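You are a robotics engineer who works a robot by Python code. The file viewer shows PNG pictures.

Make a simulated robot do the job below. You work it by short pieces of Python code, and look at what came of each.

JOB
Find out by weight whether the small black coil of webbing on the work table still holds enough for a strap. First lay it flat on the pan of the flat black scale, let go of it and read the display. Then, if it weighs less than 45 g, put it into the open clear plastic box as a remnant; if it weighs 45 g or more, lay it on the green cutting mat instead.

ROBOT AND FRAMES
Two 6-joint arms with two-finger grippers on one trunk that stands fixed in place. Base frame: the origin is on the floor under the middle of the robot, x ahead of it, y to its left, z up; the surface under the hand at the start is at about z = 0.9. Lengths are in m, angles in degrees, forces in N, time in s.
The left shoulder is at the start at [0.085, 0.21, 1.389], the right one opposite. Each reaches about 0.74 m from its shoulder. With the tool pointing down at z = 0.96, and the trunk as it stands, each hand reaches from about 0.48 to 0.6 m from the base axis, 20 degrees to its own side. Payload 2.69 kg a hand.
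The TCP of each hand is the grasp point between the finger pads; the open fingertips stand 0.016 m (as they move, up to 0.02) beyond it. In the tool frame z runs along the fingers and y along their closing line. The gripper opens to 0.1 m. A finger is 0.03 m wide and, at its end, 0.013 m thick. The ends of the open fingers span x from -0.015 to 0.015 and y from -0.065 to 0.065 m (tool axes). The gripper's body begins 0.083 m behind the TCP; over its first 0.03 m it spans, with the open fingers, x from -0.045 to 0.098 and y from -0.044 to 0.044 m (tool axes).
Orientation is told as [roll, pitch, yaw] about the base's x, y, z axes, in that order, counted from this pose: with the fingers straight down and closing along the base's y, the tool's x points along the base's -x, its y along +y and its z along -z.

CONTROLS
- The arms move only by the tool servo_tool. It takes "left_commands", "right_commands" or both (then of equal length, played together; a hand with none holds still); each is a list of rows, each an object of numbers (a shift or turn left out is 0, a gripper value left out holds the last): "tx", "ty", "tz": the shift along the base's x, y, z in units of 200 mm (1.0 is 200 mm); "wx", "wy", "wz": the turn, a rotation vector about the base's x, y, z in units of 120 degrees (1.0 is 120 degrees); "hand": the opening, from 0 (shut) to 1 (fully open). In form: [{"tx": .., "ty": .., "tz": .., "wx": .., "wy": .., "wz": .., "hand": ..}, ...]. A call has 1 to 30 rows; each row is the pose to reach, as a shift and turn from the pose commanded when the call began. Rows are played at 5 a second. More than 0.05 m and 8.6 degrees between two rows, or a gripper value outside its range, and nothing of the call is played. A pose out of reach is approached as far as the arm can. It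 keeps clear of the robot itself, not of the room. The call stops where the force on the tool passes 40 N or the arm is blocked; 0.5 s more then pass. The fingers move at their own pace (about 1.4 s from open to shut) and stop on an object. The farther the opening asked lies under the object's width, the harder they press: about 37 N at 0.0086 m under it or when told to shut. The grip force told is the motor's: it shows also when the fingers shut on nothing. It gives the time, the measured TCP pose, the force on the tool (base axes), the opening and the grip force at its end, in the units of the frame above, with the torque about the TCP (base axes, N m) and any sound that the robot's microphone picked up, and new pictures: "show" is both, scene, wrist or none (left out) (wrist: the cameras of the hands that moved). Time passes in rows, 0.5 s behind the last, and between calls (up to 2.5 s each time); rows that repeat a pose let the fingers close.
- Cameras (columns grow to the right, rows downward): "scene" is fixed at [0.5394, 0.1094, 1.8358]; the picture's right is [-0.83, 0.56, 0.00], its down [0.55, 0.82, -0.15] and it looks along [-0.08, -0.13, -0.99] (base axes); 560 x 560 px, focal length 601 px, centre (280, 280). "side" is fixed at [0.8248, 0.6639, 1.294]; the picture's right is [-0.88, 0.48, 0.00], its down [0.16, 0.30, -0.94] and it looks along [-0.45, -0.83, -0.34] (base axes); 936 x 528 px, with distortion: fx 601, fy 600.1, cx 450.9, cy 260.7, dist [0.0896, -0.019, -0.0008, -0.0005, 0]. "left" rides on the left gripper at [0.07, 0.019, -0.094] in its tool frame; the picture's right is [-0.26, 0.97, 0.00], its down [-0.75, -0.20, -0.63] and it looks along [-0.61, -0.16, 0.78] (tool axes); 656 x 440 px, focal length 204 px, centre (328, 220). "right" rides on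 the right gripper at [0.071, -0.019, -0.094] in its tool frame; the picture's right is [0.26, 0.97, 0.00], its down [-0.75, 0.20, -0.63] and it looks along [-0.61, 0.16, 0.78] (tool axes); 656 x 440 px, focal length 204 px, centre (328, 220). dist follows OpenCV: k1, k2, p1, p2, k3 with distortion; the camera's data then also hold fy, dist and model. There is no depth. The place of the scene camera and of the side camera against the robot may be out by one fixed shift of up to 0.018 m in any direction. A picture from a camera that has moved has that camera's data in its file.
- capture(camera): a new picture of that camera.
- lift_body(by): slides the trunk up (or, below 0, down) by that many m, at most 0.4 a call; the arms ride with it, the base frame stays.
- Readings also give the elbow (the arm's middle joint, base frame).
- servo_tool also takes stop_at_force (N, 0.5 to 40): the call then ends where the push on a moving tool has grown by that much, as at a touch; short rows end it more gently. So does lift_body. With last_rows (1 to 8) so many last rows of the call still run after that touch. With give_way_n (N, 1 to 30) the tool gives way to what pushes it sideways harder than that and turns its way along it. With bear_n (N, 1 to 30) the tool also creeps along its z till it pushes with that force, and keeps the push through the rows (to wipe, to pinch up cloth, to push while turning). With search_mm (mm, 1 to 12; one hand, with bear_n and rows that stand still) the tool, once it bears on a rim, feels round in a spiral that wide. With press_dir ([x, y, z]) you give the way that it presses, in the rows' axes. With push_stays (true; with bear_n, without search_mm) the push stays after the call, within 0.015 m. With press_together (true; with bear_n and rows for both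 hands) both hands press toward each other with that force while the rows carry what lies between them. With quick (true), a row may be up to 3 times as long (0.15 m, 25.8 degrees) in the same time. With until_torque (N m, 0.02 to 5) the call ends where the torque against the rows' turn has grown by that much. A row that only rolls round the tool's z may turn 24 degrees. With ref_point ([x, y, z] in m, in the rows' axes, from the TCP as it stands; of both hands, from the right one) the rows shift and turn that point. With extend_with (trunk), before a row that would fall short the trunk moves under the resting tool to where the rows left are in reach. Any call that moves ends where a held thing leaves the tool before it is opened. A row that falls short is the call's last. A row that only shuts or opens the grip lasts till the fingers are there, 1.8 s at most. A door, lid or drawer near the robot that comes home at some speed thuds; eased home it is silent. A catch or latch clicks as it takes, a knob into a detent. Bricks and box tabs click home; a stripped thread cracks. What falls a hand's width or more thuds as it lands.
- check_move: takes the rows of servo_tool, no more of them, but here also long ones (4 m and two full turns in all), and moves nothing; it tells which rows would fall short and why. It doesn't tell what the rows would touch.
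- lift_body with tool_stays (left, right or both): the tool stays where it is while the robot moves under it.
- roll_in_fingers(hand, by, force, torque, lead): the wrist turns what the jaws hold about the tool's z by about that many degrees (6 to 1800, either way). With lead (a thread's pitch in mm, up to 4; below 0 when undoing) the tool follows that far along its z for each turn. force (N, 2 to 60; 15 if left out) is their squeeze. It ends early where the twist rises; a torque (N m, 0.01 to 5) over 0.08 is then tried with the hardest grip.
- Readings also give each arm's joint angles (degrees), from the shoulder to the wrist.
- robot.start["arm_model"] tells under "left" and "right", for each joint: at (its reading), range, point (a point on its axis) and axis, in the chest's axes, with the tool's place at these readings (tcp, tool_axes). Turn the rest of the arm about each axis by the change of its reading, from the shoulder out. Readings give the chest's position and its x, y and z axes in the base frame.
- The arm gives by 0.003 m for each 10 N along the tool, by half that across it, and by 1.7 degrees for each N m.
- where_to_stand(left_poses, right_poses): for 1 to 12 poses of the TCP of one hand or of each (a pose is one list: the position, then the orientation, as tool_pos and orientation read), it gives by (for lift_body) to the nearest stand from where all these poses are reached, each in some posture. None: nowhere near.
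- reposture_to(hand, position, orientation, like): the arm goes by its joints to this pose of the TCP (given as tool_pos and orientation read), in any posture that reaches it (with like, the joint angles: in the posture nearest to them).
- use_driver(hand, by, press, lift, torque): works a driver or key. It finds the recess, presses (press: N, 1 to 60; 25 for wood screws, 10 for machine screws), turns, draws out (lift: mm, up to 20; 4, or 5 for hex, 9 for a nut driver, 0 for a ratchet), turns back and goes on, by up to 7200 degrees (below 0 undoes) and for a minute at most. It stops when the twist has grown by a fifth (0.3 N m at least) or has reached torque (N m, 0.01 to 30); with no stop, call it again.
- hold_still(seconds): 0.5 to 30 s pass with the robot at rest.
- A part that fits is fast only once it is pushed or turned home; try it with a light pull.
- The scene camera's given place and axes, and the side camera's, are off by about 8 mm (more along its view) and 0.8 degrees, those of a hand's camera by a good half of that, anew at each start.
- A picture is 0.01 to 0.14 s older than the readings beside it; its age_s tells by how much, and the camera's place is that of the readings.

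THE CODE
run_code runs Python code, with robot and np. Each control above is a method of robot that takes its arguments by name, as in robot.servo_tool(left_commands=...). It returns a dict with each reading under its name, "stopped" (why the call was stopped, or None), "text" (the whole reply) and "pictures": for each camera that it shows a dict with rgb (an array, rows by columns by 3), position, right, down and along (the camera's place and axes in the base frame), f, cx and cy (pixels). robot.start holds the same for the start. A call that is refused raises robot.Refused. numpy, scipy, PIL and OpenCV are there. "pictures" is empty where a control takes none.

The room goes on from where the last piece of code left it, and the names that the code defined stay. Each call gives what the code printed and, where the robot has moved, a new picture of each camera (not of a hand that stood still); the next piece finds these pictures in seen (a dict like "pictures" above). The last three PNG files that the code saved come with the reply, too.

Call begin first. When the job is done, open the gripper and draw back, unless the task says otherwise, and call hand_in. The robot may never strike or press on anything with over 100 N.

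Request:
begin()

```text
The code runs in /workdir/runs/start0.
time: 0.0
left_tool_pos: [0.5623, 0.2115, 1.0939]
left_orientation: [0.0, 0.1, 0.0]
left_force: [0.2, -0.7, 0.3]
left_moment: [-0.01, 0.03, 0.0]
left_width: 0.1001
left_finger_force: 0.0
left_joint angles: [52.7, 6.5, 0.0, 63.1, 11.5, -113.3, 13.2]
left_elbow: [0.3262, 0.2035, 1.2304]
right_tool_pos: [0.5627, -0.2129, 1.0955]
right_orientation: [0.0, -0.1, 0.1]
right_force: [-0.9, 0.1, 0.6]
right_moment: [0.02, 0.05, 0.0]
right_width: 0.1
right_finger_force: 0.1
right_joint angles: [52.8, 6.5, 0.0, 63.1, 11.5, -113.4, 13.2]
right_elbow: [0.3265, -0.2028, 1.2308]
trunk travel left (down, up): [-0.94, 0.0]
chest position: [-0.0001, 0.0002, 1.3819]
chest axes: [[1.0, 0.0, -0.0002], [0.0, 1.0, 0.0], [0.0002, 0.0, 1.0]]
at 0 s; pictures: scene, right, left, side
```

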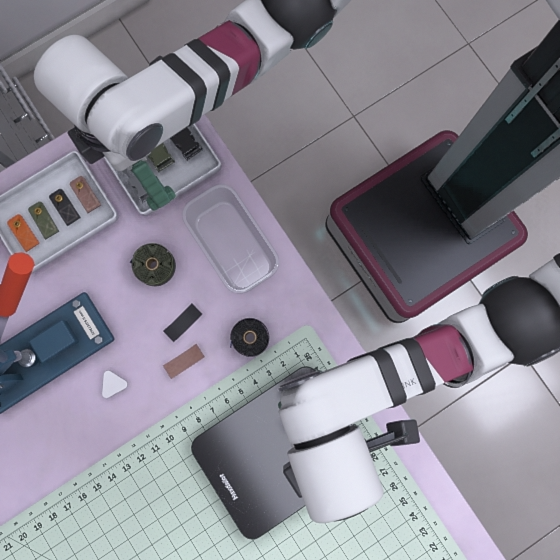

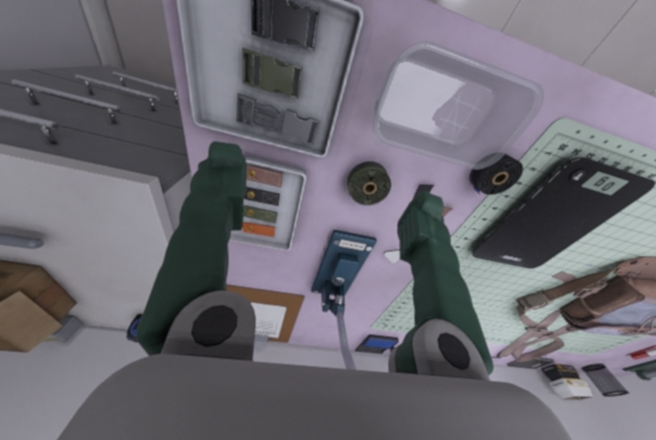

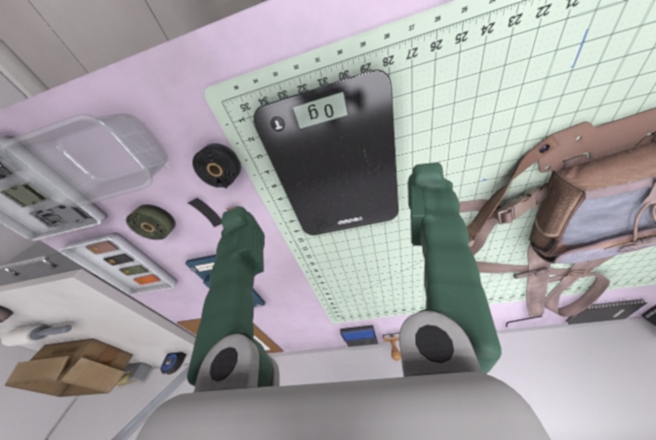

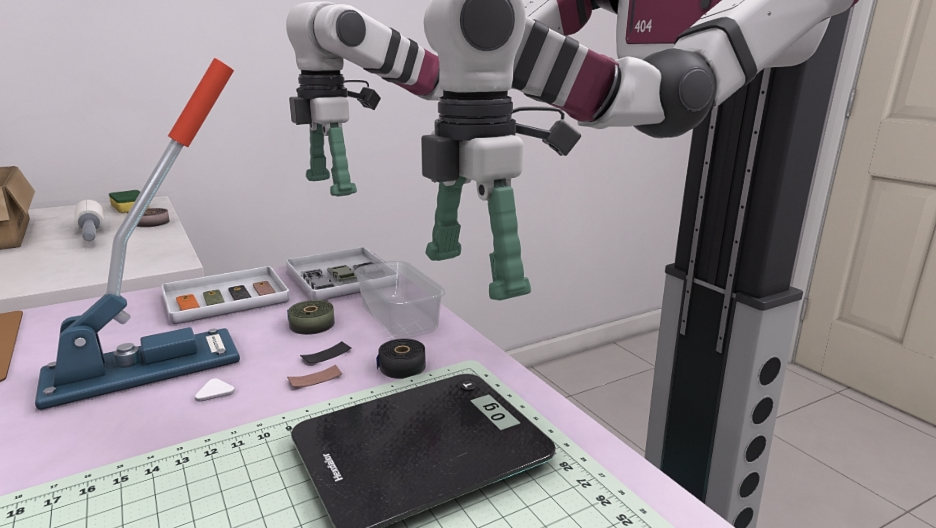

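```python
import cv2
from PIL import Image
S=robot.start
P=S['pictures']
for k,v in P.items():
    print(k,{a:(b if a!='rgb' else b.shape) for a,b in v.items()})
print([k for k in S.keys()])
def ray(p,u,v):
    if 'dist' in p and p['dist'] is not None:
        K=np.array([[p['f'],0,p['cx']],[0,p.get('fy',p['f']),p['cy']],[0,0,1]])
        x,y=cv2.undistortPoints(np.array([[[u,v]]],float),K,np.array(p['dist'],float))[0,0]
    else:
        x=(u-p['cx'])/p['f'];y=(v-p['cy'])/p['f']
    d=x*np.array(p['right'])+y*np.array(p['down'])+np.array(p['along'])
    return np.array(p['position']),d/np.linalg.norm(d)
def onz(p,u,v,z):
    o,d=ray(p,u,v);return o+d*(z-o[2])/d[2]
def tri(obs):
    A=np.zeros((3,3));b=np.zeros(3)
    for p,u,v in obs:
        o,d=ray(p,u,v);M=np.eye(3)-np.outer(d,d);A+=M;b+=M@o
    X=np.linalg.solve(A,b)
    return X,[np.linalg.norm(np.cross(X-ray(p,u,v)[0],ray(p,u,v)[1])).round(4) for p,u,v in obs]
def crop(p,box,s,name):
    im=Image.fromarray(p['rgb']).crop(box);im=im.resize((im.width*s,im.height*s),Image.BICUBIC);im.save(name)
print(tri([(P['scene'],250,336),(P['side'],402,349),(P['left'],215,170),(P['right'],501,178)]))
print(tri([(P['left'],215,170),(P['right'],501,178)]))
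crop(P['scene'],(150,160,370,400),4,'a.png')
crop(P['side'],(270,240,590,528),3,'b.png')
crop(P['left'],(100,50,420,270),3,'c.png')
```

```text
scene {'position': array([0.5394, 0.1094, 1.8358]), 'right': array([-0.8305,  0.557 ,  0.    ]), 'down': array([ 0.5506,  0.8208, -0.1521]), 'along': array([-0.0847, -0.1263, -0.9884]), 'f': 601.0, 'cx': 280.0, 'cy': 280.0, 'age_s': 0.094, 'rgb': (560, 560, 3)}
right {'position': array([ 0.4915, -0.2296,  1.1891]), 'right': array([-2.589e-01,  9.659e-01, -3.000e-04]), 'down': array([0.7508, 0.2014, 0.6291]), 'along': array([ 0.6078,  0.1627, -0.7773]), 'f': 204.0, 'cx': 328.0, 'cy': 220.0, 'age_s': 0.097, 'rgb': (440, 656, 3)}
left {'position': array([0.4908, 0.2301, 1.189 ]), 'right': array([0.2562, 0.9666, 0.0018]), 'down': array([ 0.7498, -0.2   ,  0.6306]), 'along': array([ 0.61  , -0.1603, -0.7761]), 'f': 204.0, 'cx': 328.0, 'cy': 220.0, 'age_s': 0.085, 'rgb': (440, 656, 3)}
side {'position': array([0.8248, 0.6639, 1.294 ]), 'right': array([-0.8783,  0.4781,  0.    ]), 'down': array([ 0.1607,  0.2952, -0.9418]), 'along': array([-0.4503, -0.8272, -0.3361]), 'f': 601.0, 'cx': 450.9, 'cy': 260.7, 'fy': 600.1, 'dist': array([ 0.0896, -0.019 , -0.0008, -0.0005,  0.    ]), 'model': 'radial', 'age_s': 0.101, 'rgb': (528, 936, 3)}
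['stopped', 'text', 'time', 'left_tool_pos', 'left_orientation', 'left_force', 'left_moment', 'left_width', 'left_finger_force', 'left_joint angles', 'left_elbow', 'right_tool_pos', 'right_orientation', 'right_force', 'right_moment', 'right_width', 'right_finger_force', 'right_joint angles', 'right_elbow', 'trunk travel left (down, up)', 'chest position', 'chest axes', 'pictures', 'arm_model']
(array([0.55774305, 0.04282627, 0.93132366]), [np.float64(0.0116), np.float64(0.0044), np.float64(0.0143), np.float64(0.0037)])
(array([0.56570645, 0.04705922, 0.923951  ]), [np.float64(0.0057), np.float64(0.0057)])
at 0 s; pictures: a.png, b.png, c.png
```

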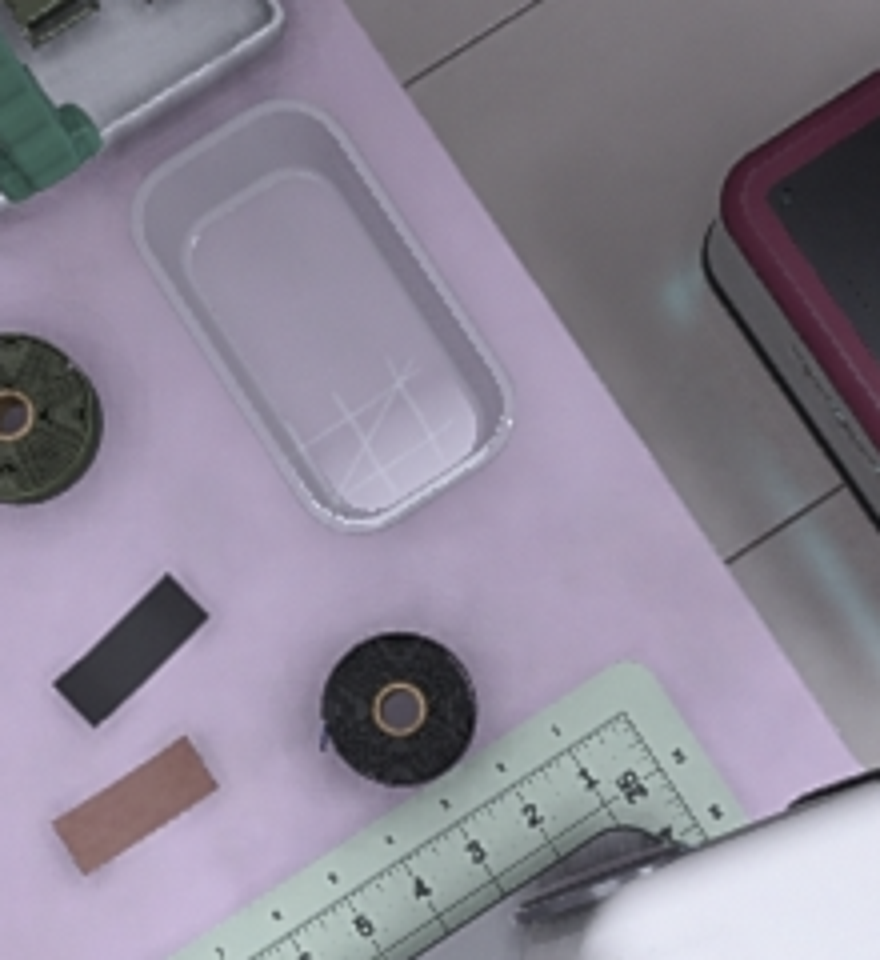

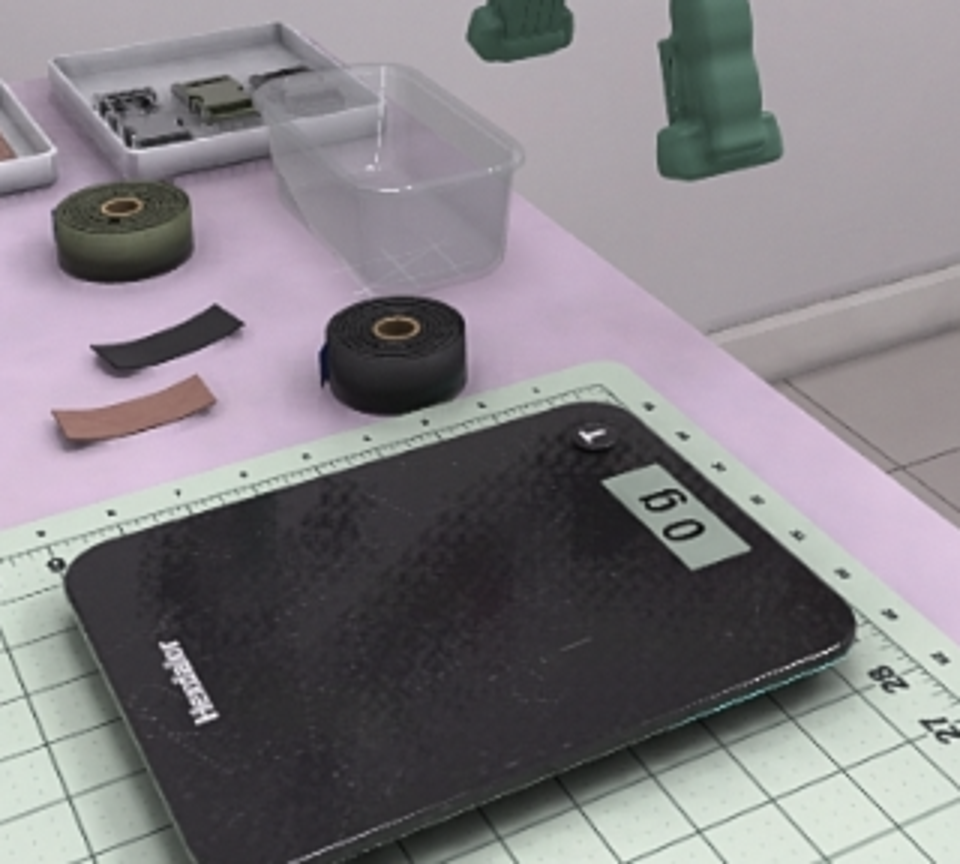

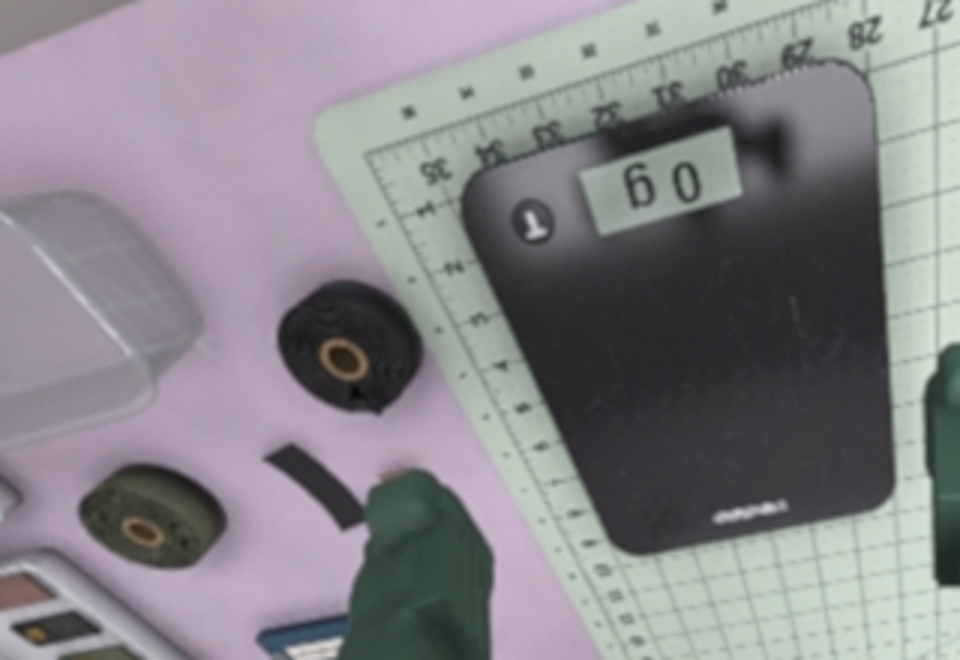

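```python
np.set_printoptions(precision=4,suppress=True)
sc,sd,L,R=P['scene'],P['side'],P['left'],P['right']
print('coil',tri([(sc,250,337.2),(sd,402,349.3)]),tri([(L,214.7,170),(sd,402,349.3)]))
print('green coil',tri([(sc,153,263.7),(sd,311,309)]),tri([(L,147.5,227),(R,369.5,188)]))
print('mat corner',tri([(sc,306.3,338),(sd,471,368.5)]),tri([(L,222,101.5),(sd,471,368.5)]), tri([(L,222,101.5),(sc,306.3,338)]))
print('T',tri([(L,277.7,123.7),(sd,468,385.5)]))
print('logo',tri([(L,350,221),(sd,333,467)]),tri([(sc,229,487),(sd,333,467)]))
for n,(u,v) in dict(a=(190,443),b=(248,542),c=(303,365)).items(): print('scale',n,onz(sc,u,v,0.92))
for n,(u,v) in dict(a=(252,108),b=(390,68),c=(399,217),d=(304,237)).items(): print('scaleL',n,onz(L,u,v,0.92))
for n,(u,v) in dict(a=(180,208),b=(225,181),c=(281,267),d=(236,297)).items(): print('box rim',n,onz(sc,u,v,0.96))
for n,(u,v) in dict(a=(193,219),b=(226,199),c=(272,270),d=(240,290)).items(): print('box floor',n,onz(sc,u,v,0.90))
print(robot.where_to_stand(left_poses=[[0.56,0.045,0.915,0,0,0],[0.62,0.19,0.935,0,0,0],[0.51,-0.09,0.915,0,0,0],[0.51,-0.09,1.05,0,0,0],[0.6,0.33,0.915,0,0,0]])['text'])
```

```text
coil (array([0.551 , 0.0394, 0.9325]), [np.float64(0.0037), np.float64(0.0037)]) (array([0.5646, 0.0614, 0.9463]), [np.float64(0.0002), np.float64(0.0002)])
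green coil (array([ 0.6142, -0.137 ,  0.9319]), [np.float64(0.0054), np.float64(0.0054)]) (array([ 0.6302, -0.1287,  0.9217]), [np.float64(0.0046), np.float64(0.0046)])
mat corner (array([0.4789, 0.0872, 0.9093]), [np.float64(0.0026), np.float64(0.0026)]) (array([0.4978, 0.1073, 0.9261]), [np.float64(0.0036), np.float64(0.0036)]) (array([0.4888, 0.0912, 0.905 ]), [np.float64(0.0127), np.float64(0.0127)])
T (array([0.5331, 0.1621, 0.9417]), [np.float64(0.0028), np.float64(0.0028)])
logo (array([0.7013, 0.2121, 0.9337]), [np.float64(0.0013), np.float64(0.0013)]) (array([0.6954, 0.204 , 0.9249]), [np.float64(0.0026), np.float64(0.0026)])
scale a [0.7075 0.1209 0.92  ]
scale b [0.7127 0.2847 0.92  ]
scale c [0.5044 0.1195 0.92  ]
scaleL a [0.5154 0.1317 0.92  ]
scaleL b [0.5187 0.2911 0.92  ]
scaleL c [0.7267 0.2915 0.92  ]
scaleL d [0.7295 0.1221 0.92  ]
box rim a [ 0.5281 -0.177   0.96  ]
box rim b [ 0.449  -0.1747  0.96  ]
box rim c [ 0.4523 -0.0178  0.96  ]
box rim d [ 0.5321 -0.0175  0.96  ]
box floor a [ 0.5198 -0.1698  0.9   ]
box floor b [ 0.4579 -0.1681  0.9   ]
box floor c [ 0.4608 -0.0305  0.9   ]
box floor d [ 0.5203 -0.032   0.9   ]
by: None
at 0 s; pictures: scene, side
```

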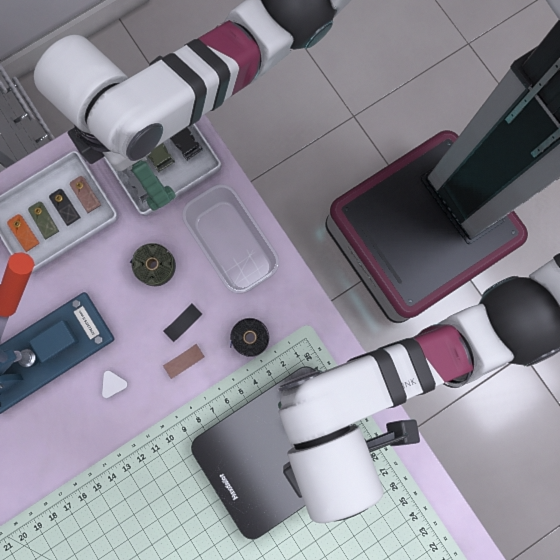

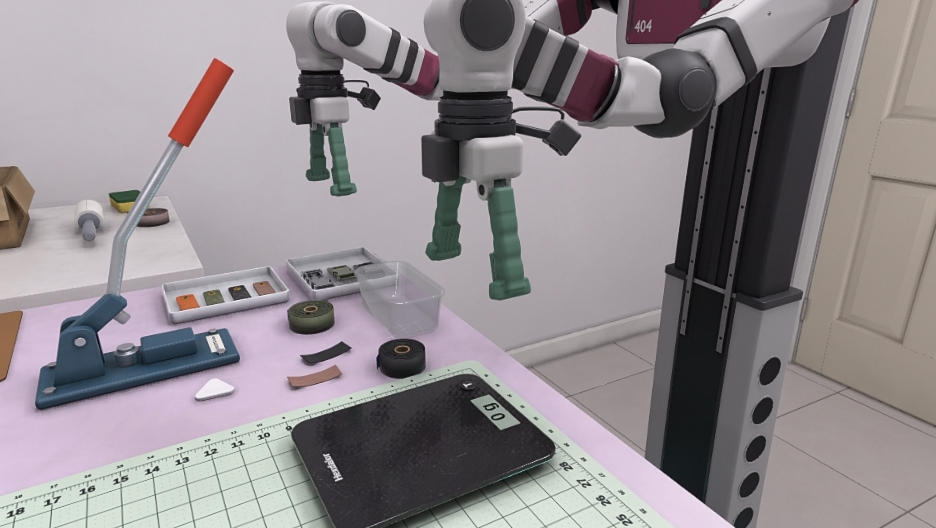

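```python
poses=dict(coil=[0.56,0.045,0.915],pan=[0.62,0.205,0.935],pan2=[0.60,0.205,0.935],box=[0.495,-0.09,0.915],boxup=[0.495,-0.09,1.03],mat=[0.56,0.36,0.915])
for n,p in poses.items():
    for yaw in (0,-20,-45,20):
        print(n,yaw,'L',robot.where_to_stand(left_poses=[p+[0,0,yaw]])['text'],'R',robot.where_to_stand(right_poses=[p+[0,0,yaw]])['text'])
print(S['arm_model'])
```

```text
coil 0 L by: -0.2 R by: None
coil -20 L by: -0.2 R by: None
coil -45 L by: -0.2 R by: None
coil 20 L by: -0.2 R by: None
pan 0 L by: None R by: None
pan -20 L by: None R by: None
pan -45 L by: None R by: None
pan 20 L by: None R by: None
pan2 0 L by: None R by: None
pan2 -20 L by: None R by: None
pan2 -45 L by: None R by: None
pan2 20 L by: None R by: None
box 0 L by: None R by: None
box -20 L by: None R by: None
box -45 L by: None R by: None
box 20 L by: None R by: None
boxup 0 L by: None R by: None
boxup -20 L by: None R by: None
boxup -45 L by: None R by: None
boxup 20 L by: None R by: None
mat 0 L by: -0.2 R by: None
mat -20 L by: -0.2 R by: None
mat -45 L by: -0.2 R by: None
mat 20 L by: -0.2 R by: None
{'left': {'at': [52.72, 6.51, 0.0, 63.11, 11.5, -113.33, 13.24], 'range': [[-66.0, 170.0], [-23.0, 147.0], [0.0, 0.0], [2.0, 144.0], [-164.0, 164.0], [-115.0, 115.0], [-172.0, 172.0]], 'point': [[0.0697, 0.148, 0.0001], [0.0848, 0.21, 0.0072], [0.1523, 0.2099, -0.0466], [0.3264, 0.2033, -0.1511], [0.4054, 0.1903, -0.146], [0.5615, 0.2121, -0.0826], [0.5615, 0.2121, -0.1376]], 'axis': [[0.0001, -0.9553, -0.2955], [0.6056, -0.2351, 0.7603], [0.0, 0.0, 0.0], [-0.1474, -0.972, -0.1832], [-0.8938, 0.2102, -0.3962], [-0.2289, -0.9735, -0.0001], [-0.0003, -0.0001, 1.0]], 'slides': [False, False, False, False, False, False, False], 'tcp': [0.5615, 0.2121, -0.2876], 'tool_axes': [[-1.0,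 -0.0002, -0.0003], [-0.0002, 1.0, 0.0001], [0.0003, 0.0001, -1.0]]}, 'right': {'at': [52.75, 6.51, 0.0, 63.14, 11.48, -113.41, 13.18], 'range': [[-66.0, 170.0], [-23.0, 147.0], [0.0, 0.0], [2.0, 144.0], [-164.0, 164.0], [-115.0, 115.0], [-172.0, 172.0]], 'point': [[0.0697, -0.148, 0.0001], [0.0848, -0.21, 0.0072], [0.1523, -0.2099, -0.0465], [0.3265, -0.2032, -0.151], [0.4055, -0.1902, -0.1458], [0.5615, -0.212, -0.0822], [0.5615, -0.212, -0.1372]], 'axis': [[-0.0001, -0.9553, 0.2955], [-0.6051, -0.2352, -0.7606], [0.0, 0.0, 0.0], [0.1475, -0.9719, 0.1833], [0.8933, 0.2104, 0.3972], [0.229, -0.9734, 0.0007], [0.0001, -0.0007, -1.0]], 'slides': [False, False, False, False, False, False, False], 'tcp': [0.5615, -0.2121, -0.2872], 'tool_axes': [[-1.0, -0.001, -0.0001], [-0.001, 1.0, -0.0007], [0.0001, -0.0007, -1.0]]}}
at 0 s; pictures: scene, side
```

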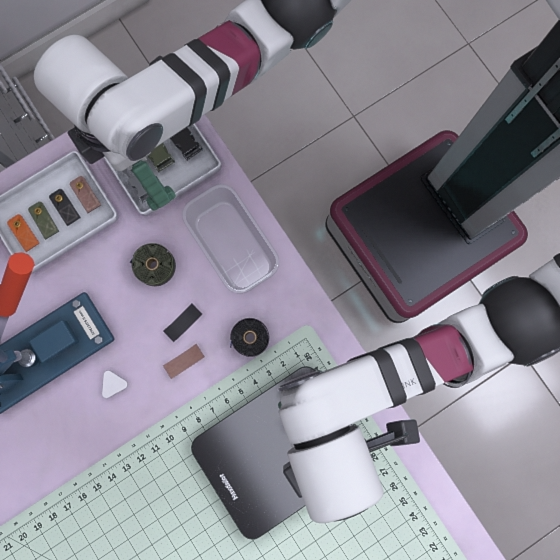

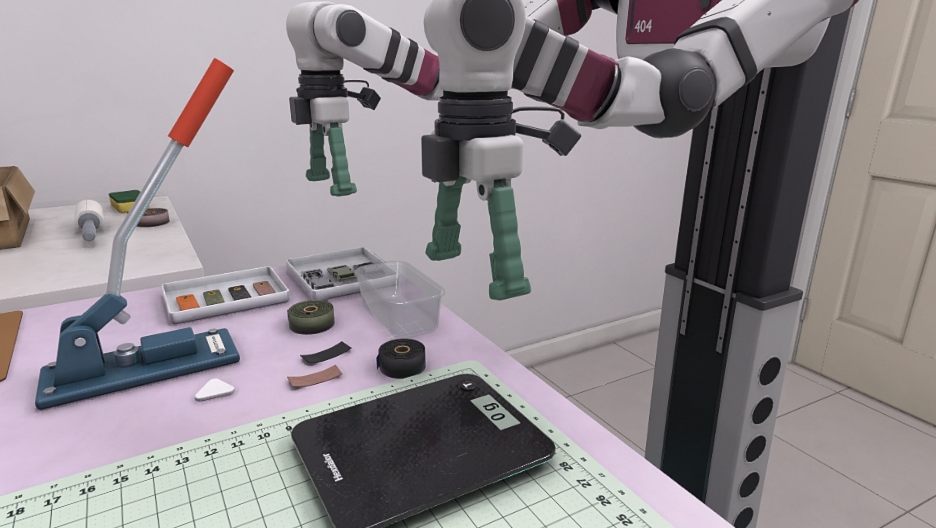

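```python
from scipy.spatial.transform import Rotation as Rot
from scipy.optimize import least_squares
AM=S['arm_model']
R0=np.diag([-1.,1,-1])
def ori2R(o): return Rot.from_euler('xyz',o,degrees=True).as_matrix()@R0
def fk(hand,q,full=False):
    m=AM[hand];Rr=np.eye(3);t=np.zeros(3);pts=[]
    for i in range(7):
        a=np.array(m['axis'][i]);p=np.array(m['point'][i])
        pts.append(Rr@p+t)
        if np.linalg.norm(a)<.5: continue
        Ri=Rot.from_rotvec(a/np.linalg.norm(a)*np.radians(q[i]-m['at'][i])).as_matrix()
        t=Rr@(p-Ri@p)+t;Rr=Rr@Ri
    pos=Rr@np.array(m['tcp'])+t;Rt=Rr@np.array(m['tool_axes']).T
    return (pos,Rt,pts) if full else (pos,Rt)
idx=[0,1,3,4,5,6]
def ik(hand,pos,ori,cz,q0=None):
    m=AM[hand];rg=np.array(m['range'])[idx];Rd=ori2R(ori);pd=np.array(pos)-[0,0,cz]
    def f(x):
        q=np.zeros(7);q[idx]=x;p,Rt=fk(hand,q)
        return np.r_[p-pd,0.3*Rot.from_matrix(Rt@Rd.T).as_rotvec()]
    x0=np.array(m['at'] if q0 is None else q0)[idx]
    r=least_squares(f,x0,bounds=(rg[:,0],rg[:,1]))
    q=np.zeros(7);q[idx]=r.x
    return q.round(1),np.linalg.norm(r.fun).round(4)
for n,p in poses.items():
    for cz in (1.38,1.28,1.2,1.12):
        print(n,cz,'L',*ik('left',p,[0,0,0],cz),'R',*ik('right',p,[0,0,0],cz))
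def rowto(cur,p):
    d=(np.array(p)-cur)/0.2
    return dict(tx=d[0],ty=d[1],tz=d[2])
for n,p in poses.items():
    print(n,robot.check_move(left_commands=[rowto(np.array(S['left_tool_pos']),p)])['text'])
```

```text
coil 1.38 L [ 60.1 -13.7   0.   11.2   0.3 -63.9  26.3] 0.0346 R [ 61.9 -21.5   0.   10.1  -3.6 -61.9  34.9] 0.0627
coil 1.28 L [ 67.5 -12.3   0.   19.1   4.5 -81.4  26.5] 0.0 R [ 73.1 -20.5   0.   11.7   3.5 -75.2  35.1] 0.0282
coil 1.2 L [  64.1  -12.2    0.    45.2    3.1 -104.5   27. ] 0.0 R [ 82.3 -18.8   0.   13.    9.4 -85.6  35.6] 0.0109
coil 1.12 L [  72.1   -9.8    0.    48.5    8.2 -115.    29.2] 0.0066 R [ 91.3 -16.3   0.   14.4  15.1 -95.3  36.3] 0.003
pan 1.38 L [ 60.2   3.4   0.   13.7  10.1 -66.5   8.9] 0.0505 R [ 70.2 -23.    0.   10.    7.8 -59.4  34.4] 0.1754
pan 1.28 L [ 69.5   6.1   0.   14.5  13.  -79.5   8.7] 0.0194 R [ 80.8 -23.    0.   10.8  12.4 -69.6  37.9] 0.1447
pan 1.2 L [ 77.3   8.6   0.   15.1  15.1 -89.4   8.7] 0.005 R [ 89.3 -23.    0.   11.9  15.5 -77.6  41.1] 0.1268
pan 1.12 L [ 85.2  11.2   0.   15.6  16.8 -98.6   8.8] 0.0002 R [ 97.1 -23.    0.   13.6  18.  -85.   44.5] 0.1173
pan2 1.38 L [ 59.6   3.2   0.   13.7  10.  -67.4   8.9] 0.035 R [ 70.1 -23.    0.    9.8   8.9 -60.1  33.9] 0.1669
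pan2 1.28 L [ 69.1   6.    0.   14.5  13.  -80.7   8.7] 0.0033 R [ 81.1 -23.    0.   10.5  13.6 -70.7  37.6] 0.136
pan2 1.2 L [  65.7    7.9    0.    40.8   13.6 -103.9   12. ] 0.0 R [ 89.8 -23.    0.   11.5  16.9 -78.9  41.1] 0.1171
pan2 1.12 L [  72.2   10.6    0.    45.5   16.7 -115.    13.7] 0.0015 R [ 98.  -23.    0.   13.3  19.6 -86.4  44.8] 0.1056
box 1.38 L [ 63.  -23.    0.    6.9   1.9 -61.6  34.2] 0.0596 R [ 39.8 -13.9   0.   44.8  -7.3 -82.9  20.3] 0.0
box 1.28 L [ 78.3 -23.    0.    3.3  10.4 -72.8  36.4] 0.0384 R [  39.6  -15.7    0.    69.1   -9.1 -107.    17.8] 0.0
box 1.2 L [ 89.9 -23.    0.    2.   16.1 -82.1  38.9] 0.0278 R [  46.1  -15.6    0.    72.9   -8.5 -115.    19.3] 0.0281
box 1.12 L [  83.8  -23.     0.    32.6   11.5 -108.1   43.8] 0.0232 R [  66.1   -9.1    0.    52.3    4.7 -115.    25.9] 0.0763
boxup 1.38 L [ 81.  -23.    0.    2.   11.9 -74.   36.8] 0.0362 R [  40.4  -15.8    0.    71.5   -9.  -110.1   17.8] 0.0
boxup 1.28 L [ 94.7 -23.    0.    2.   18.2 -86.1  40.2] 0.0239 R [  51.4  -14.3    0.    68.7   -6.1 -115.    21.4] 0.0514
boxup 1.2 L [  84.6  -23.     0.    39.6   12.  -115.    45.6] 0.016 R [  81.2   -5.     0.    34.1   13.8 -115.    27.1] 0.0862
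boxup 1.12 L [ 102.4  -19.     0.    25.9   23.4 -115.    48. ] 0.0164 R [ 107.2    0.1    0.     2.    23.  -110.5   22.8] 0.0791
mat 1.38 L [ 52.1  17.8   0.   15.8  18.5 -66.4  -7.3] 0.0293 R [ 71.7 -23.    0.    9.6  23.6 -58.4  28.5] 0.2825
mat 1.28 L [ 53.2  21.8   0.   34.2  19.9 -88.7  -4.4] 0.0 R [ 83.6 -23.    0.    9.9  27.6 -68.2  35. ] 0.2528
mat 1.2 L [  52.5   25.3    0.    53.9   23.1 -107.3    0.3] 0.0 R [ 93.1 -23.    0.   10.5  30.8 -75.6  40.4] 0.2307
mat 1.12 L [  61.5   28.5    0.    51.7   24.8 -115.     0.2] 0.012 R [102.1 -23.    0.   11.6  33.6 -82.1  45.9] 0.2108
coil left hand would fall short: row 1 (row 1: the arm is stretched; short by 0.081 m and 0.0 degrees; the last pose is in reach with the trunk moved by -0.1 m; with extend_with the robot looks for a place from which the rows are in reach)
pan left hand would fall short: row 1 (row 1: the arm is stretched; short by 0.087 m and 0.0 degrees; the last pose is in reach with the trunk moved by -0.25 m; with extend_with the robot looks for a place from which the rows are in reach)
pan2 left hand would fall short: row 1 (row 1: the arm is stretched; short by 0.067 m and 0.0 degrees; the last pose is in reach with the trunk moved by -0.15 m; with extend_with the robot looks for a place from which the rows are in reach)
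box left hand would fall short: row 1 (row 1: the arm would meet the robot's body; short by 0.178 m and 0.0 degrees; the last pose is in reach with the trunk moved by -0.45 m; with extend_with the robot looks for a place from which the rows are in reach)
boxup left hand would fall short: row 1 (row 1: the arm would meet the robot's body; short by 0.158 m and 0.0 degrees; no clear posture reaches the last pose from here; it does with the tool turned by [-30.0, 0.0, 0.0] degrees about the base axes; with extend_with the robot looks for a place from which the rows are in reach)
mat left hand would fall short: row 1 (row 1: the arm is stretched; short by 0.071 m and 0.0 degrees; the last pose is in reach with the trunk moved by -0.1 m; with extend_with the robot looks for a place from which the rows are in reach)
at 0 s; pictures: scene, side
```

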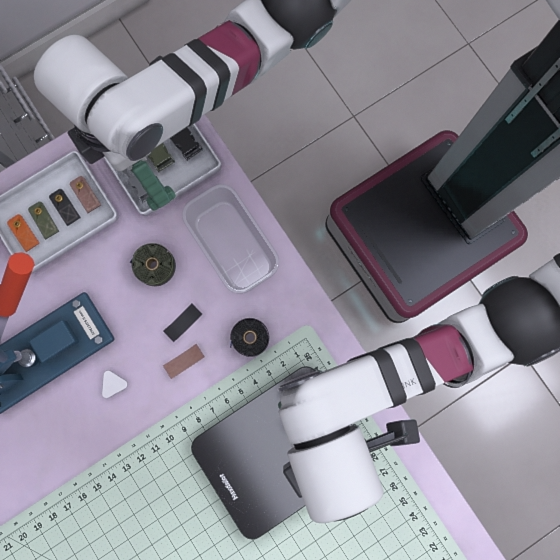

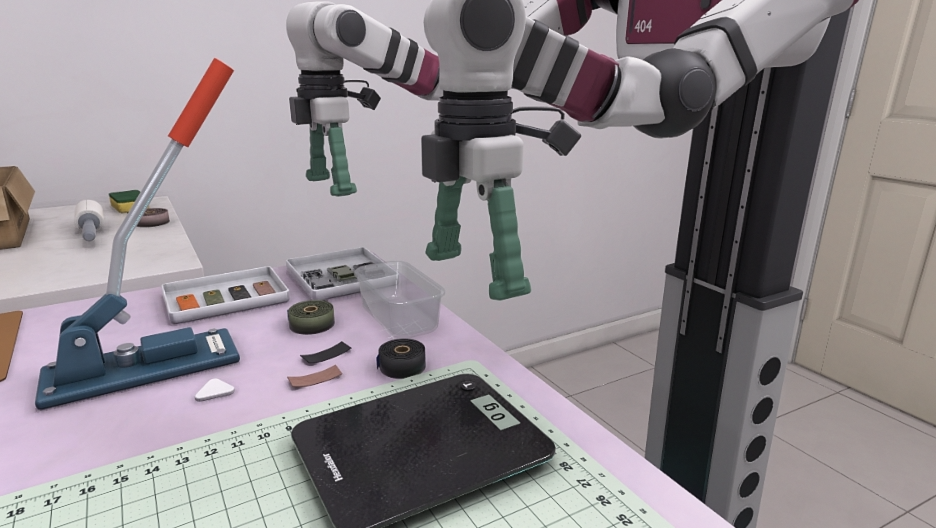

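```python
print('handle top',tri([(sc,21,263),(sd,223,65)]))
for pit in (0,-6,-10):
  for cz in (1.26,1.23,1.2):
    print('pitch',pit,'cz',cz)
    for n,p in dict(coil=[0.56,0.045,0.92],coilup=[0.56,0.045,1.0],pan=[0.615,0.205,0.94],panup=[0.615,0.205,1.02],mat=[0.57,0.37,0.92]).items():
        print('   ',n,*ik('left',p,[0,pit,0],cz))
for p,o in (([0.56,-0.30,1.2],[0,-25,0]),([0.55,-0.35,1.22],[0,-30,-15]),([0.52,-0.38,1.22],[0,-30,-25])):
    print(p,o,*ik('right',p,o,1.382))
```

```text
handle top (array([ 0.6943, -0.1175,  1.2669]), [np.float64(0.0059), np.float64(0.0059)])
pitch 0 cz 1.26
    coil [ 63.7 -12.6   0.   32.6   2.7 -91.6  26.5] 0.0
    coilup [  65.5  -11.7    0.    48.5    4.1 -109.1   27.5] 0.0
    pan [ 71.8   6.8   0.   14.7  13.7 -83.    8.7] 0.0098
    panup [ 75.4   9.2   0.   25.1  15.2 -98.   10.1] 0.0
    mat [ 59.1  23.6   0.   26.5  20.4 -87.6  -6.7] 0.0
pitch 0 cz 1.23
    coil [ 63.3 -12.5   0.   40.6   2.6 -99.3  26.7] 0.0
    coilup [  67.9  -11.     0.    51.4    5.7 -114.    28.3] 0.0
    pan [ 74.8   7.8   0.   14.9  14.5 -86.8   8.7] 0.0044
    panup [  76.4   10.2    0.    29.8   15.9 -103.7   10.9] 0.0
    mat [ 56.6  24.9   0.   38.6  21.5 -97.   -4.2] 0.0
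pitch 0 cz 1.2
    coil [  64.3  -12.1    0.    45.9    3.3 -105.5   27.1] 0.0
    coilup [  73.1   -9.5    0.    47.6    8.8 -115.    29.4] 0.0082
    pan [ 77.7   8.7   0.   15.2  15.2 -90.4   8.7] 0.0003
    panup [  79.    11.2    0.    30.9   16.7 -107.5   11.3] 0.0
    mat [  56.9   26.2    0.    44.9   22.6 -103.4   -2.6] 0.0
pitch -6 cz 1.26
    coil [ 55.5 -15.    0.   46.9  -4.9 -93.4  25.4] 0.0
    coilup [  59.9  -14.2    0.    58.5   -2.7 -108.8   25.8] 0.0
    pan [ 62.3   6.2   0.   34.6  10.8 -88.5  10.8] 0.0
    panup [  64.7    8.4    0.    48.4   12.8 -104.6   12.8] 0.0
    mat [ 48.1  24.2   0.   49.4  22.3 -92.7  -2.1] 0.0
pitch -6 cz 1.23
    coil [ 56.5 -14.9   0.   52.3  -4.4 -99.7  25.3] 0.0
    coilup [  62.6  -13.4    0.    60.9   -1.  -113.6   26.5] 0.0
    pan [ 62.3   6.9   0.   41.7  11.2 -95.6  11.6] 0.0
    panup [  67.1    9.4    0.    50.4   14.  -108.9   13.4] 0.0
    mat [ 48.5  25.6   0.   55.3  23.5 -98.8  -0.5] 0.0
pitch -6 cz 1.2
    coil [  58.3  -14.6    0.    56.4   -3.6 -105.4   25.5] 0.0
    coilup [  67.4  -12.     0.    58.2    1.7 -115.    27.9] 0.0096
    pan [  63.5    7.8    0.    46.3   12.1 -101.3   12.3] 0.0
    panup [  70.    10.5    0.    51.2   15.2 -112.6   14. ] 0.0
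    mat [  49.7   27.1    0.    59.6   24.9 -104.2    0.9] 0.0
pitch -10 cz 1.26
    coil [ 51.3 -16.7   0.   53.1  -9.3 -92.5  24.4] 0.0
    coilup [  56.6  -16.     0.    63.7   -7.2 -107.6   24.3] 0.0
    pan [ 56.5   5.4   0.   46.3   8.6 -90.5  11.7] 0.0
    panup [  60.6    7.8    0.    57.    11.2 -105.1   13.4] 0.0
    mat [ 43.6  24.5   0.   57.9  23.  -92.3  -0.3] 0.0
pitch -10 cz 1.23
    coil [ 52.7 -16.6   0.   58.   -8.9 -98.5  24. ] 0.0
    coilup [  59.5  -15.2    0.    66.    -5.6 -112.4   24.9] 0.0
    pan [ 57.5   6.2   0.   51.5   9.4 -96.6  12.3] 0.0
    panup [  63.1    8.8    0.    58.8   12.5 -109.4   14. ] 0.0
    mat [ 44.4  26.    0.   63.   24.4 -98.    1.3] 0.0
pitch -10 cz 1.2
    coil [  54.9  -16.3    0.    61.7   -8.  -104.1   24.1] 0.0
    coilup [  63.5  -14.     0.    65.3   -3.3 -115.    26.1] 0.0067
    pan [  59.1    7.1    0.    55.2   10.4 -101.9   12.9] 0.0
    panup [  66.1   10.     0.    59.6   13.9 -113.2   14.7] 0.0
    mat [  45.8   27.6    0.    66.9   26.  -103.2    2.8] 0.0
[0.56, -0.3, 1.2] [0, -25, 0] [  42.5   23.9    0.   100.4   24.6 -115.    16.5] 0.004
[0.55, -0.35, 1.22] [0, -30, -15] [  40.1   29.7    0.   105.1   22.1 -115.    28.6] 0.0002
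[0.52, -0.38, 1.22] [0, -30, -25] [  34.6   35.5    0.   110.3   24.2 -115.    38.6] 0.011
at 0 s; pictures: none, as the robot has not moved
```

```python
last=S
def mkrows(hand,pos=None,ori=None,grip=None,step=0.02,astep=5,hold=0,smooth=True):
    p0=np.array(last[hand+'_tool_pos']);o0=last[hand+'_orientation']
    d=np.zeros(3) if pos is None else np.array(pos)-p0
    w=np.zeros(3) if ori is None else Rot.from_matrix(ori2R(ori)@ori2R(o0).T).as_rotvec(degrees=True)
    n=int(max(1,np.ceil(np.linalg.norm(d)/step),np.ceil(np.linalg.norm(w)/astep)))
    n=min(n,30-hold)
    rows=[]
    for i in list(range(1,n+1))+[n]*hold:
        s=i/n
        if smooth: s=0.5*s+0.5*(0.5-0.5*np.cos(np.pi*s))
        r=dict(zip(['tx','ty','tz','wx','wy','wz'],[float(x) for x in np.r_[d*s/0.2,w*s/120]]))
        if grip is not None: r['hand']=grip
        rows.append(r)
    return rows
def rep(r,hand):
    print('stop',r['stopped'],'| t',r['time'],'| pos',r[hand+'_tool_pos'],'ori',r[hand+'_orientation'],'F',r[hand+'_force'],'w',r[hand+'_width'],'gf',r[hand+'_finger_force'],'q',r[hand+'_joint angles'],'chest',r.get('chest position'))
def mv(hand,pos=None,ori=None,grip=None,step=0.02,astep=5,hold=0,check=True,**kw):
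    global last
    rows=mkrows(hand,pos,ori,grip,step,astep,hold)
    if check:
        c=robot.check_move(**{hand+'_commands':rows})['text']
        if 'short' in c and 'would fall short' in c:
            print('NOT MOVED',c);return None
    r=robot.servo_tool(**{hand+'_commands':rows},**kw);last=r;rep(r,hand)
    ex=[l for l in r['text'].split('\n') if not l.startswith(('left_','right_','time','chest','trunk'))]
    if ex: print(ex)
    return r
print(ik('right',[0.59,-0.33,1.19],[0,-25,-10],1.382))
r=mv('right',[0.59,-0.33,1.19],[0,-25,-10])
r=mv('left',[0.58,0.19,1.12],[0,-8,0])
```

```text
(array([  46.2,   24.4,    0. ,   87.8,   19.1, -108.6,   19.9]), np.float64(0.0))
stop None | t 2.1 | pos [0.5902, -0.331, 1.1886] ori [0.3, -24.9, -9.9] F [0.4, 0.3, 0.1] w 0.1 gf 0.0 q [46.0, 24.6, 0.0, 88.2, 19.7, -108.8, 20.1] chest [-0.0003, -0.0001, 1.3819]
["right joints allow a turn about the tool's z of: [150.0, -190.0]"]
stop None | t 3.0 | pos [0.5786, 0.1902, 1.1203] ori [-0.1, -8.1, 0.0] F [-0.1, 0.4, -0.5] w 0.1001 gf 0.1 q [52.7, 3.7, 0.0, 69.9, 7.7, -111.9, 14.8] chest [-0.0003, -0.0003, 1.3819]
["left joints allow a turn about the tool's z of: [180.0, -150.0]"]
at 3 s; pictures: scene, right, left, side
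```

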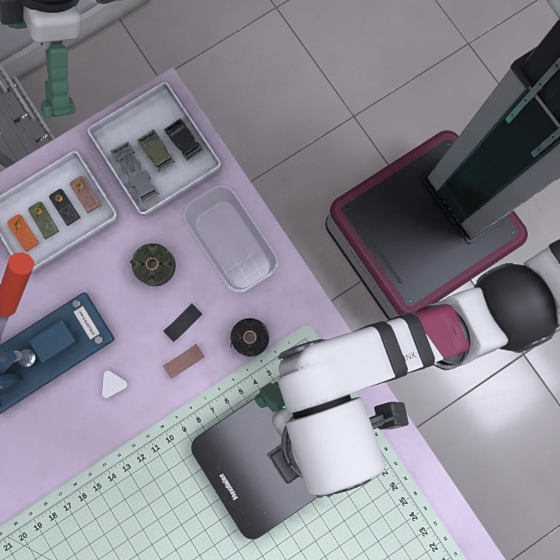

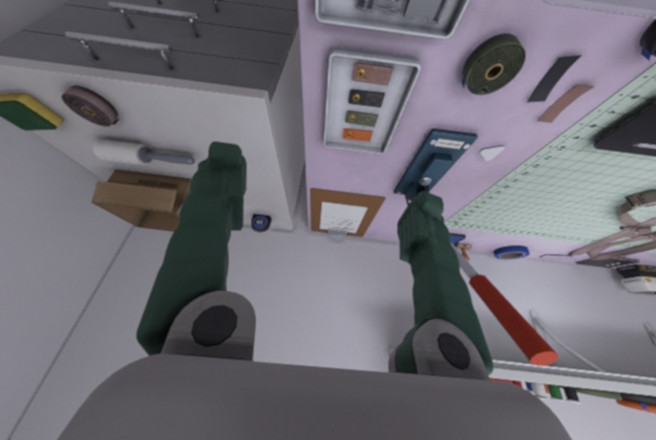

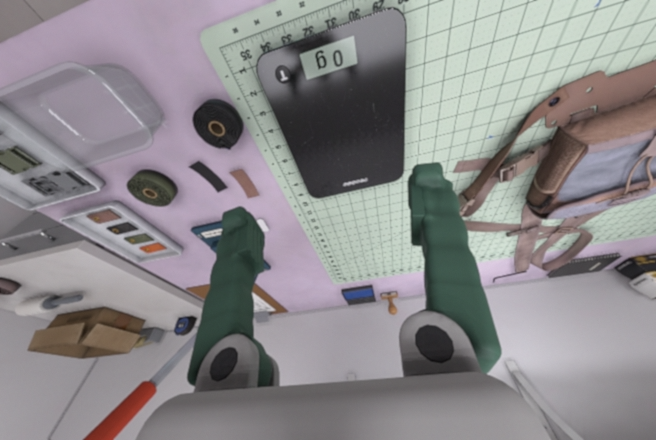

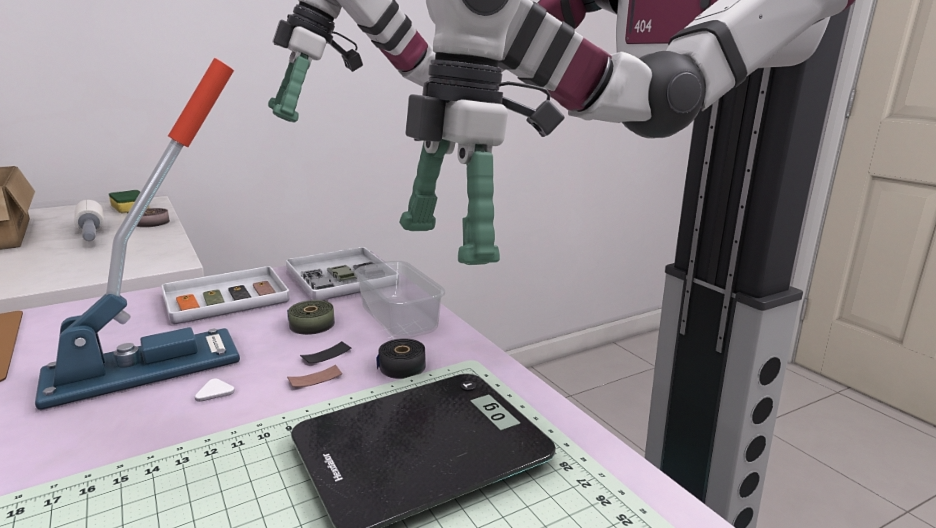

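```python
V1=seen['left']
last=robot.lift_body(by=-0.13);rep(last,'left');rep(last,'right')
V2=robot.capture(camera='left')['pictures']['left']
r=mv('left',[0.56,0.05,1.0],[0,-8,0],hold=2)
```

```text
stop None | t 5.1 | pos [0.5778, 0.1909, 0.9907] ori [-0.1, -8.0, 0.0] F [-1.0, -0.5, -0.6] w 0.1001 gf 0.1 q [52.7, 3.9, 0.0, 69.6, 7.9, -111.8, 14.8] chest [0.0, -0.0003, 1.2531]
stop None | t 5.1 | pos [0.5898, -0.3312, 1.0599] ori [0.2, -24.9, -9.9] F [0.1, 0.3, -0.1] w 0.1 gf 0.0 q [46.0, 24.5, 0.0, 88.1, 19.6, -108.7, 20.0] chest [0.0, -0.0003, 1.2531]
stop None | t 7.2 | pos [0.5598, 0.0498, 0.9999] ori [-0.1, -8.0, 0.0] F [0.3, -0.8, 1.0] w 0.1001 gf 0.0 q [58.3, -14.6, 0.0, 63.0, -4.6, -110.1, 24.7] chest [0.0004, -0.0005, 1.2531]
["left joints allow a turn about the tool's z of: [190.0, -140.0]"]
at 7 s; pictures: scene, right, left, side
```

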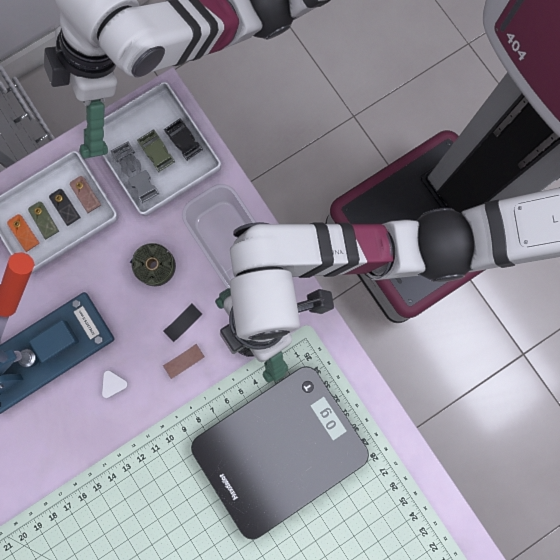

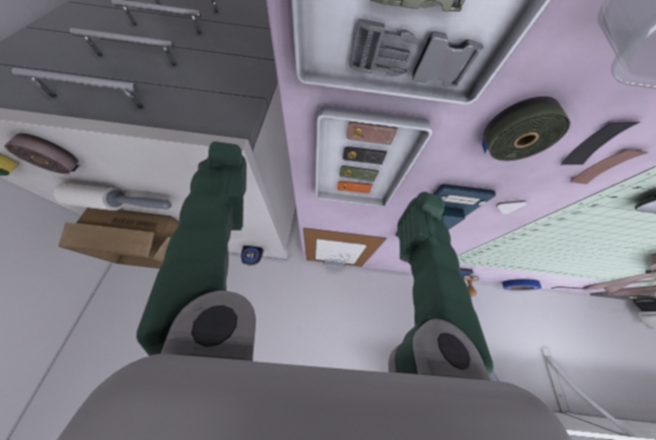

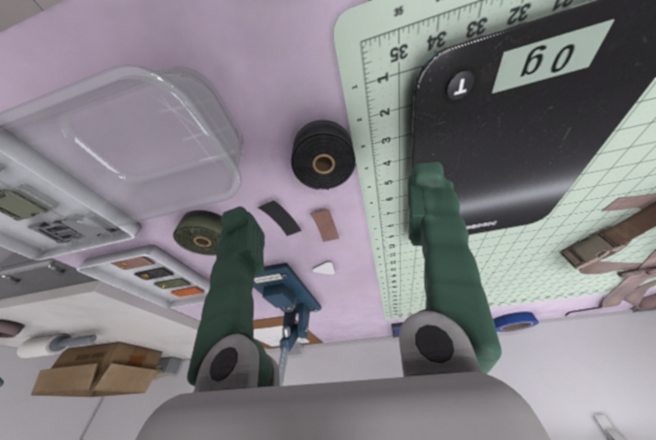

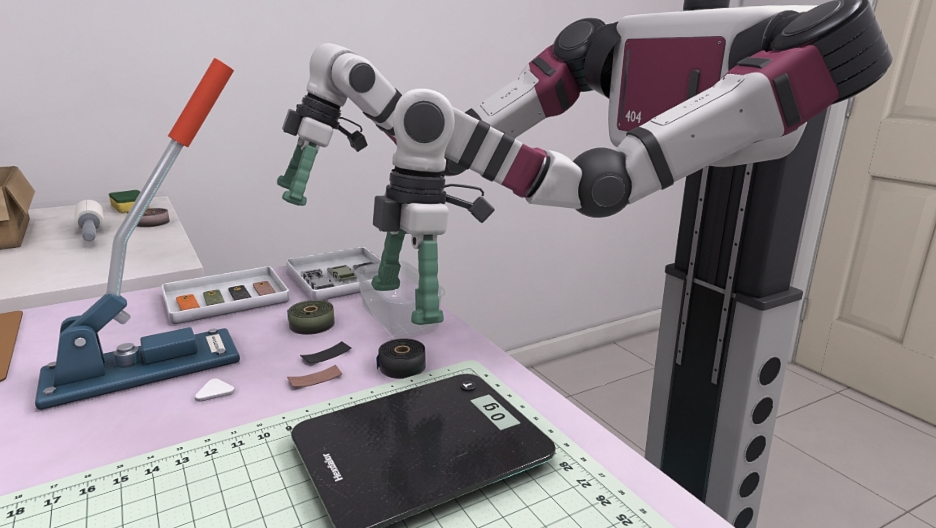

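```python
V3=seen['left']
def proj(p,X):
    d=np.array(X)-p['position'];z=d@p['along']
    return np.array([p['cx']+p['f']*(d@p['right'])/z,p['cy']+p['f']*(d@p['down'])/z])
def core(p,uv,rad=14):
    u,v=int(uv[0]),int(uv[1]);a=p['rgb'][v-rad:v+rad+1,u-rad:u+rad+1].astype(float)
    m=((a[...,0]-a[...,2])>25)&(a[...,0]>90)
    ys,xs=np.nonzero(m)
    e=cv2.fitEllipse(np.c_[xs,ys].astype(np.float32))
    return e[0][0]+u-rad,e[0][1]+v-rad
obs=[]
for p,g in ((L,(215,170)),(V1,(218,129)),(V2,None),(V3,(323,163))):
    if g is None: g=proj(p,[0.562,0.05,0.93])
    c=core(p,g,20 if p is V2 else 14);print(g,c);obs.append((p,*c))
print(tri(obs))
ims=[]
for p,u,v in obs:
    im=Image.fromarray(p['rgb']).crop((int(u)-50,int(v)-50,int(u)+50,int(v)+50)).resize((400,400),Image.BICUBIC);ims.append(np.array(im))
Image.fromarray(np.vstack([np.hstack(ims[:2]),np.hstack(ims[2:])])).save('a.png')
Image.fromarray(V2['rgb']).save('b.png')
print('mat corner',tri([(L,222,101.5),(V1,220,48),(V3,361,40)]))
print('T',tri([(L,277.7,123.7),(V1,283.5,73.5),(V3,460.5,85)]))
```

```text
(215, 170) (214.1337604522705, 169.2914915084839)
(218, 129) (216.3086166381836, 128.07745742797852)
[159.3204 185.4709] (167.66067695617676, 188.75331497192383)
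(323, 163) (323.36634826660156, 163.51084423065186)
(array([0.5714, 0.0431, 0.9211]), [np.float64(0.0004), np.float64(0.0014), np.float64(0.0007), np.float64(0.0006)])
mat corner (array([0.5007, 0.0907, 0.899 ]), [np.float64(0.0009), np.float64(0.001), np.float64(0.0002)])
T (array([0.5393, 0.1532, 0.9187]), [np.float64(0.0003), np.float64(0.0009), np.float64(0.0009)])
at 7 s; pictures: a.png, b.png
```

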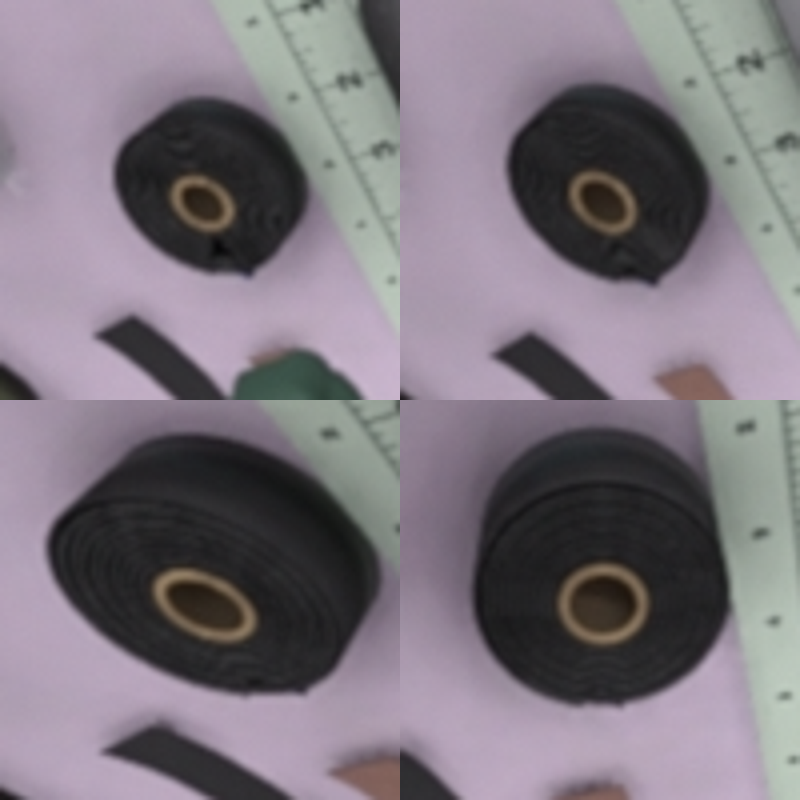

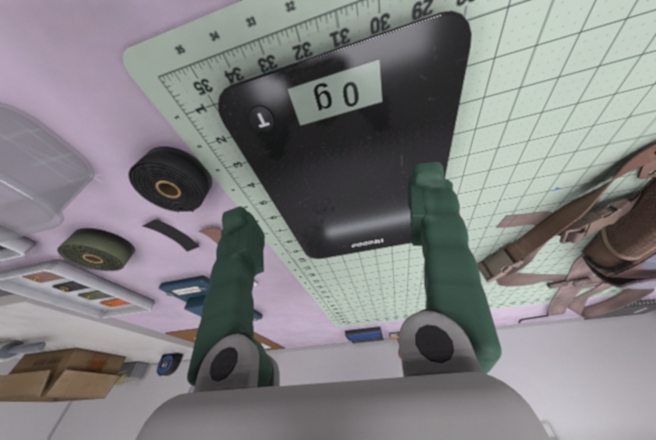

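```python
def projg(p,X):
    if 'dist' in p:
        Rm=np.array([p['right'],p['down'],p['along']]);Xc=Rm@(np.array(X)-p['position'])
        K=np.array([[p['f'],0,p['cx']],[0,p['fy'],p['cy']],[0,0,1]])
        return cv2.projectPoints(Xc[None],np.zeros(3),np.zeros(3),K,p['dist'])[0][0,0]
    return proj(p,X)
def overlay(p,pts,box,s,name):
    im=np.array(Image.fromarray(p['rgb']).crop(box).resize(((box[2]-box[0])*s,(box[3]-box[1])*s),Image.BICUBIC))
    for X in pts:
        uv=(projg(p,X)+0.5-box[:2])*s
        cv2.circle(im,(int(uv[0]),int(uv[1])),3,(255,0,0),-1)
    Image.fromarray(im).save(name)
def tips(hand='left'):
    T=np.array(last[hand+'_tool_pos']);Rt=ori2R(last[hand+'_orientation']);w=last[hand+'_width']/2
    return [T+Rt@np.array([x,sg*y,0.016]) for x in (-.015,.015) for sg in (-1,1) for y in (w,w+.015)]
circ=lambda c,r:[np.array(c)+r*np.array([np.cos(a),np.sin(a),0]) for a in np.linspace(0,2*np.pi,16,endpoint=False)]
pts=tips()+circ([0.5714,0.0431,0.9211],0.029)
overlay(seen['left'],pts,(200,100,480,280),4,'a.png')
overlay(seen['side'],pts,(340,230,500,390),6,'b.png')
overlay(seen['scene'],pts,(190,270,330,410),6,'c.png')
```

```text
at 7 s; pictures: a.png, b.png, c.png
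```

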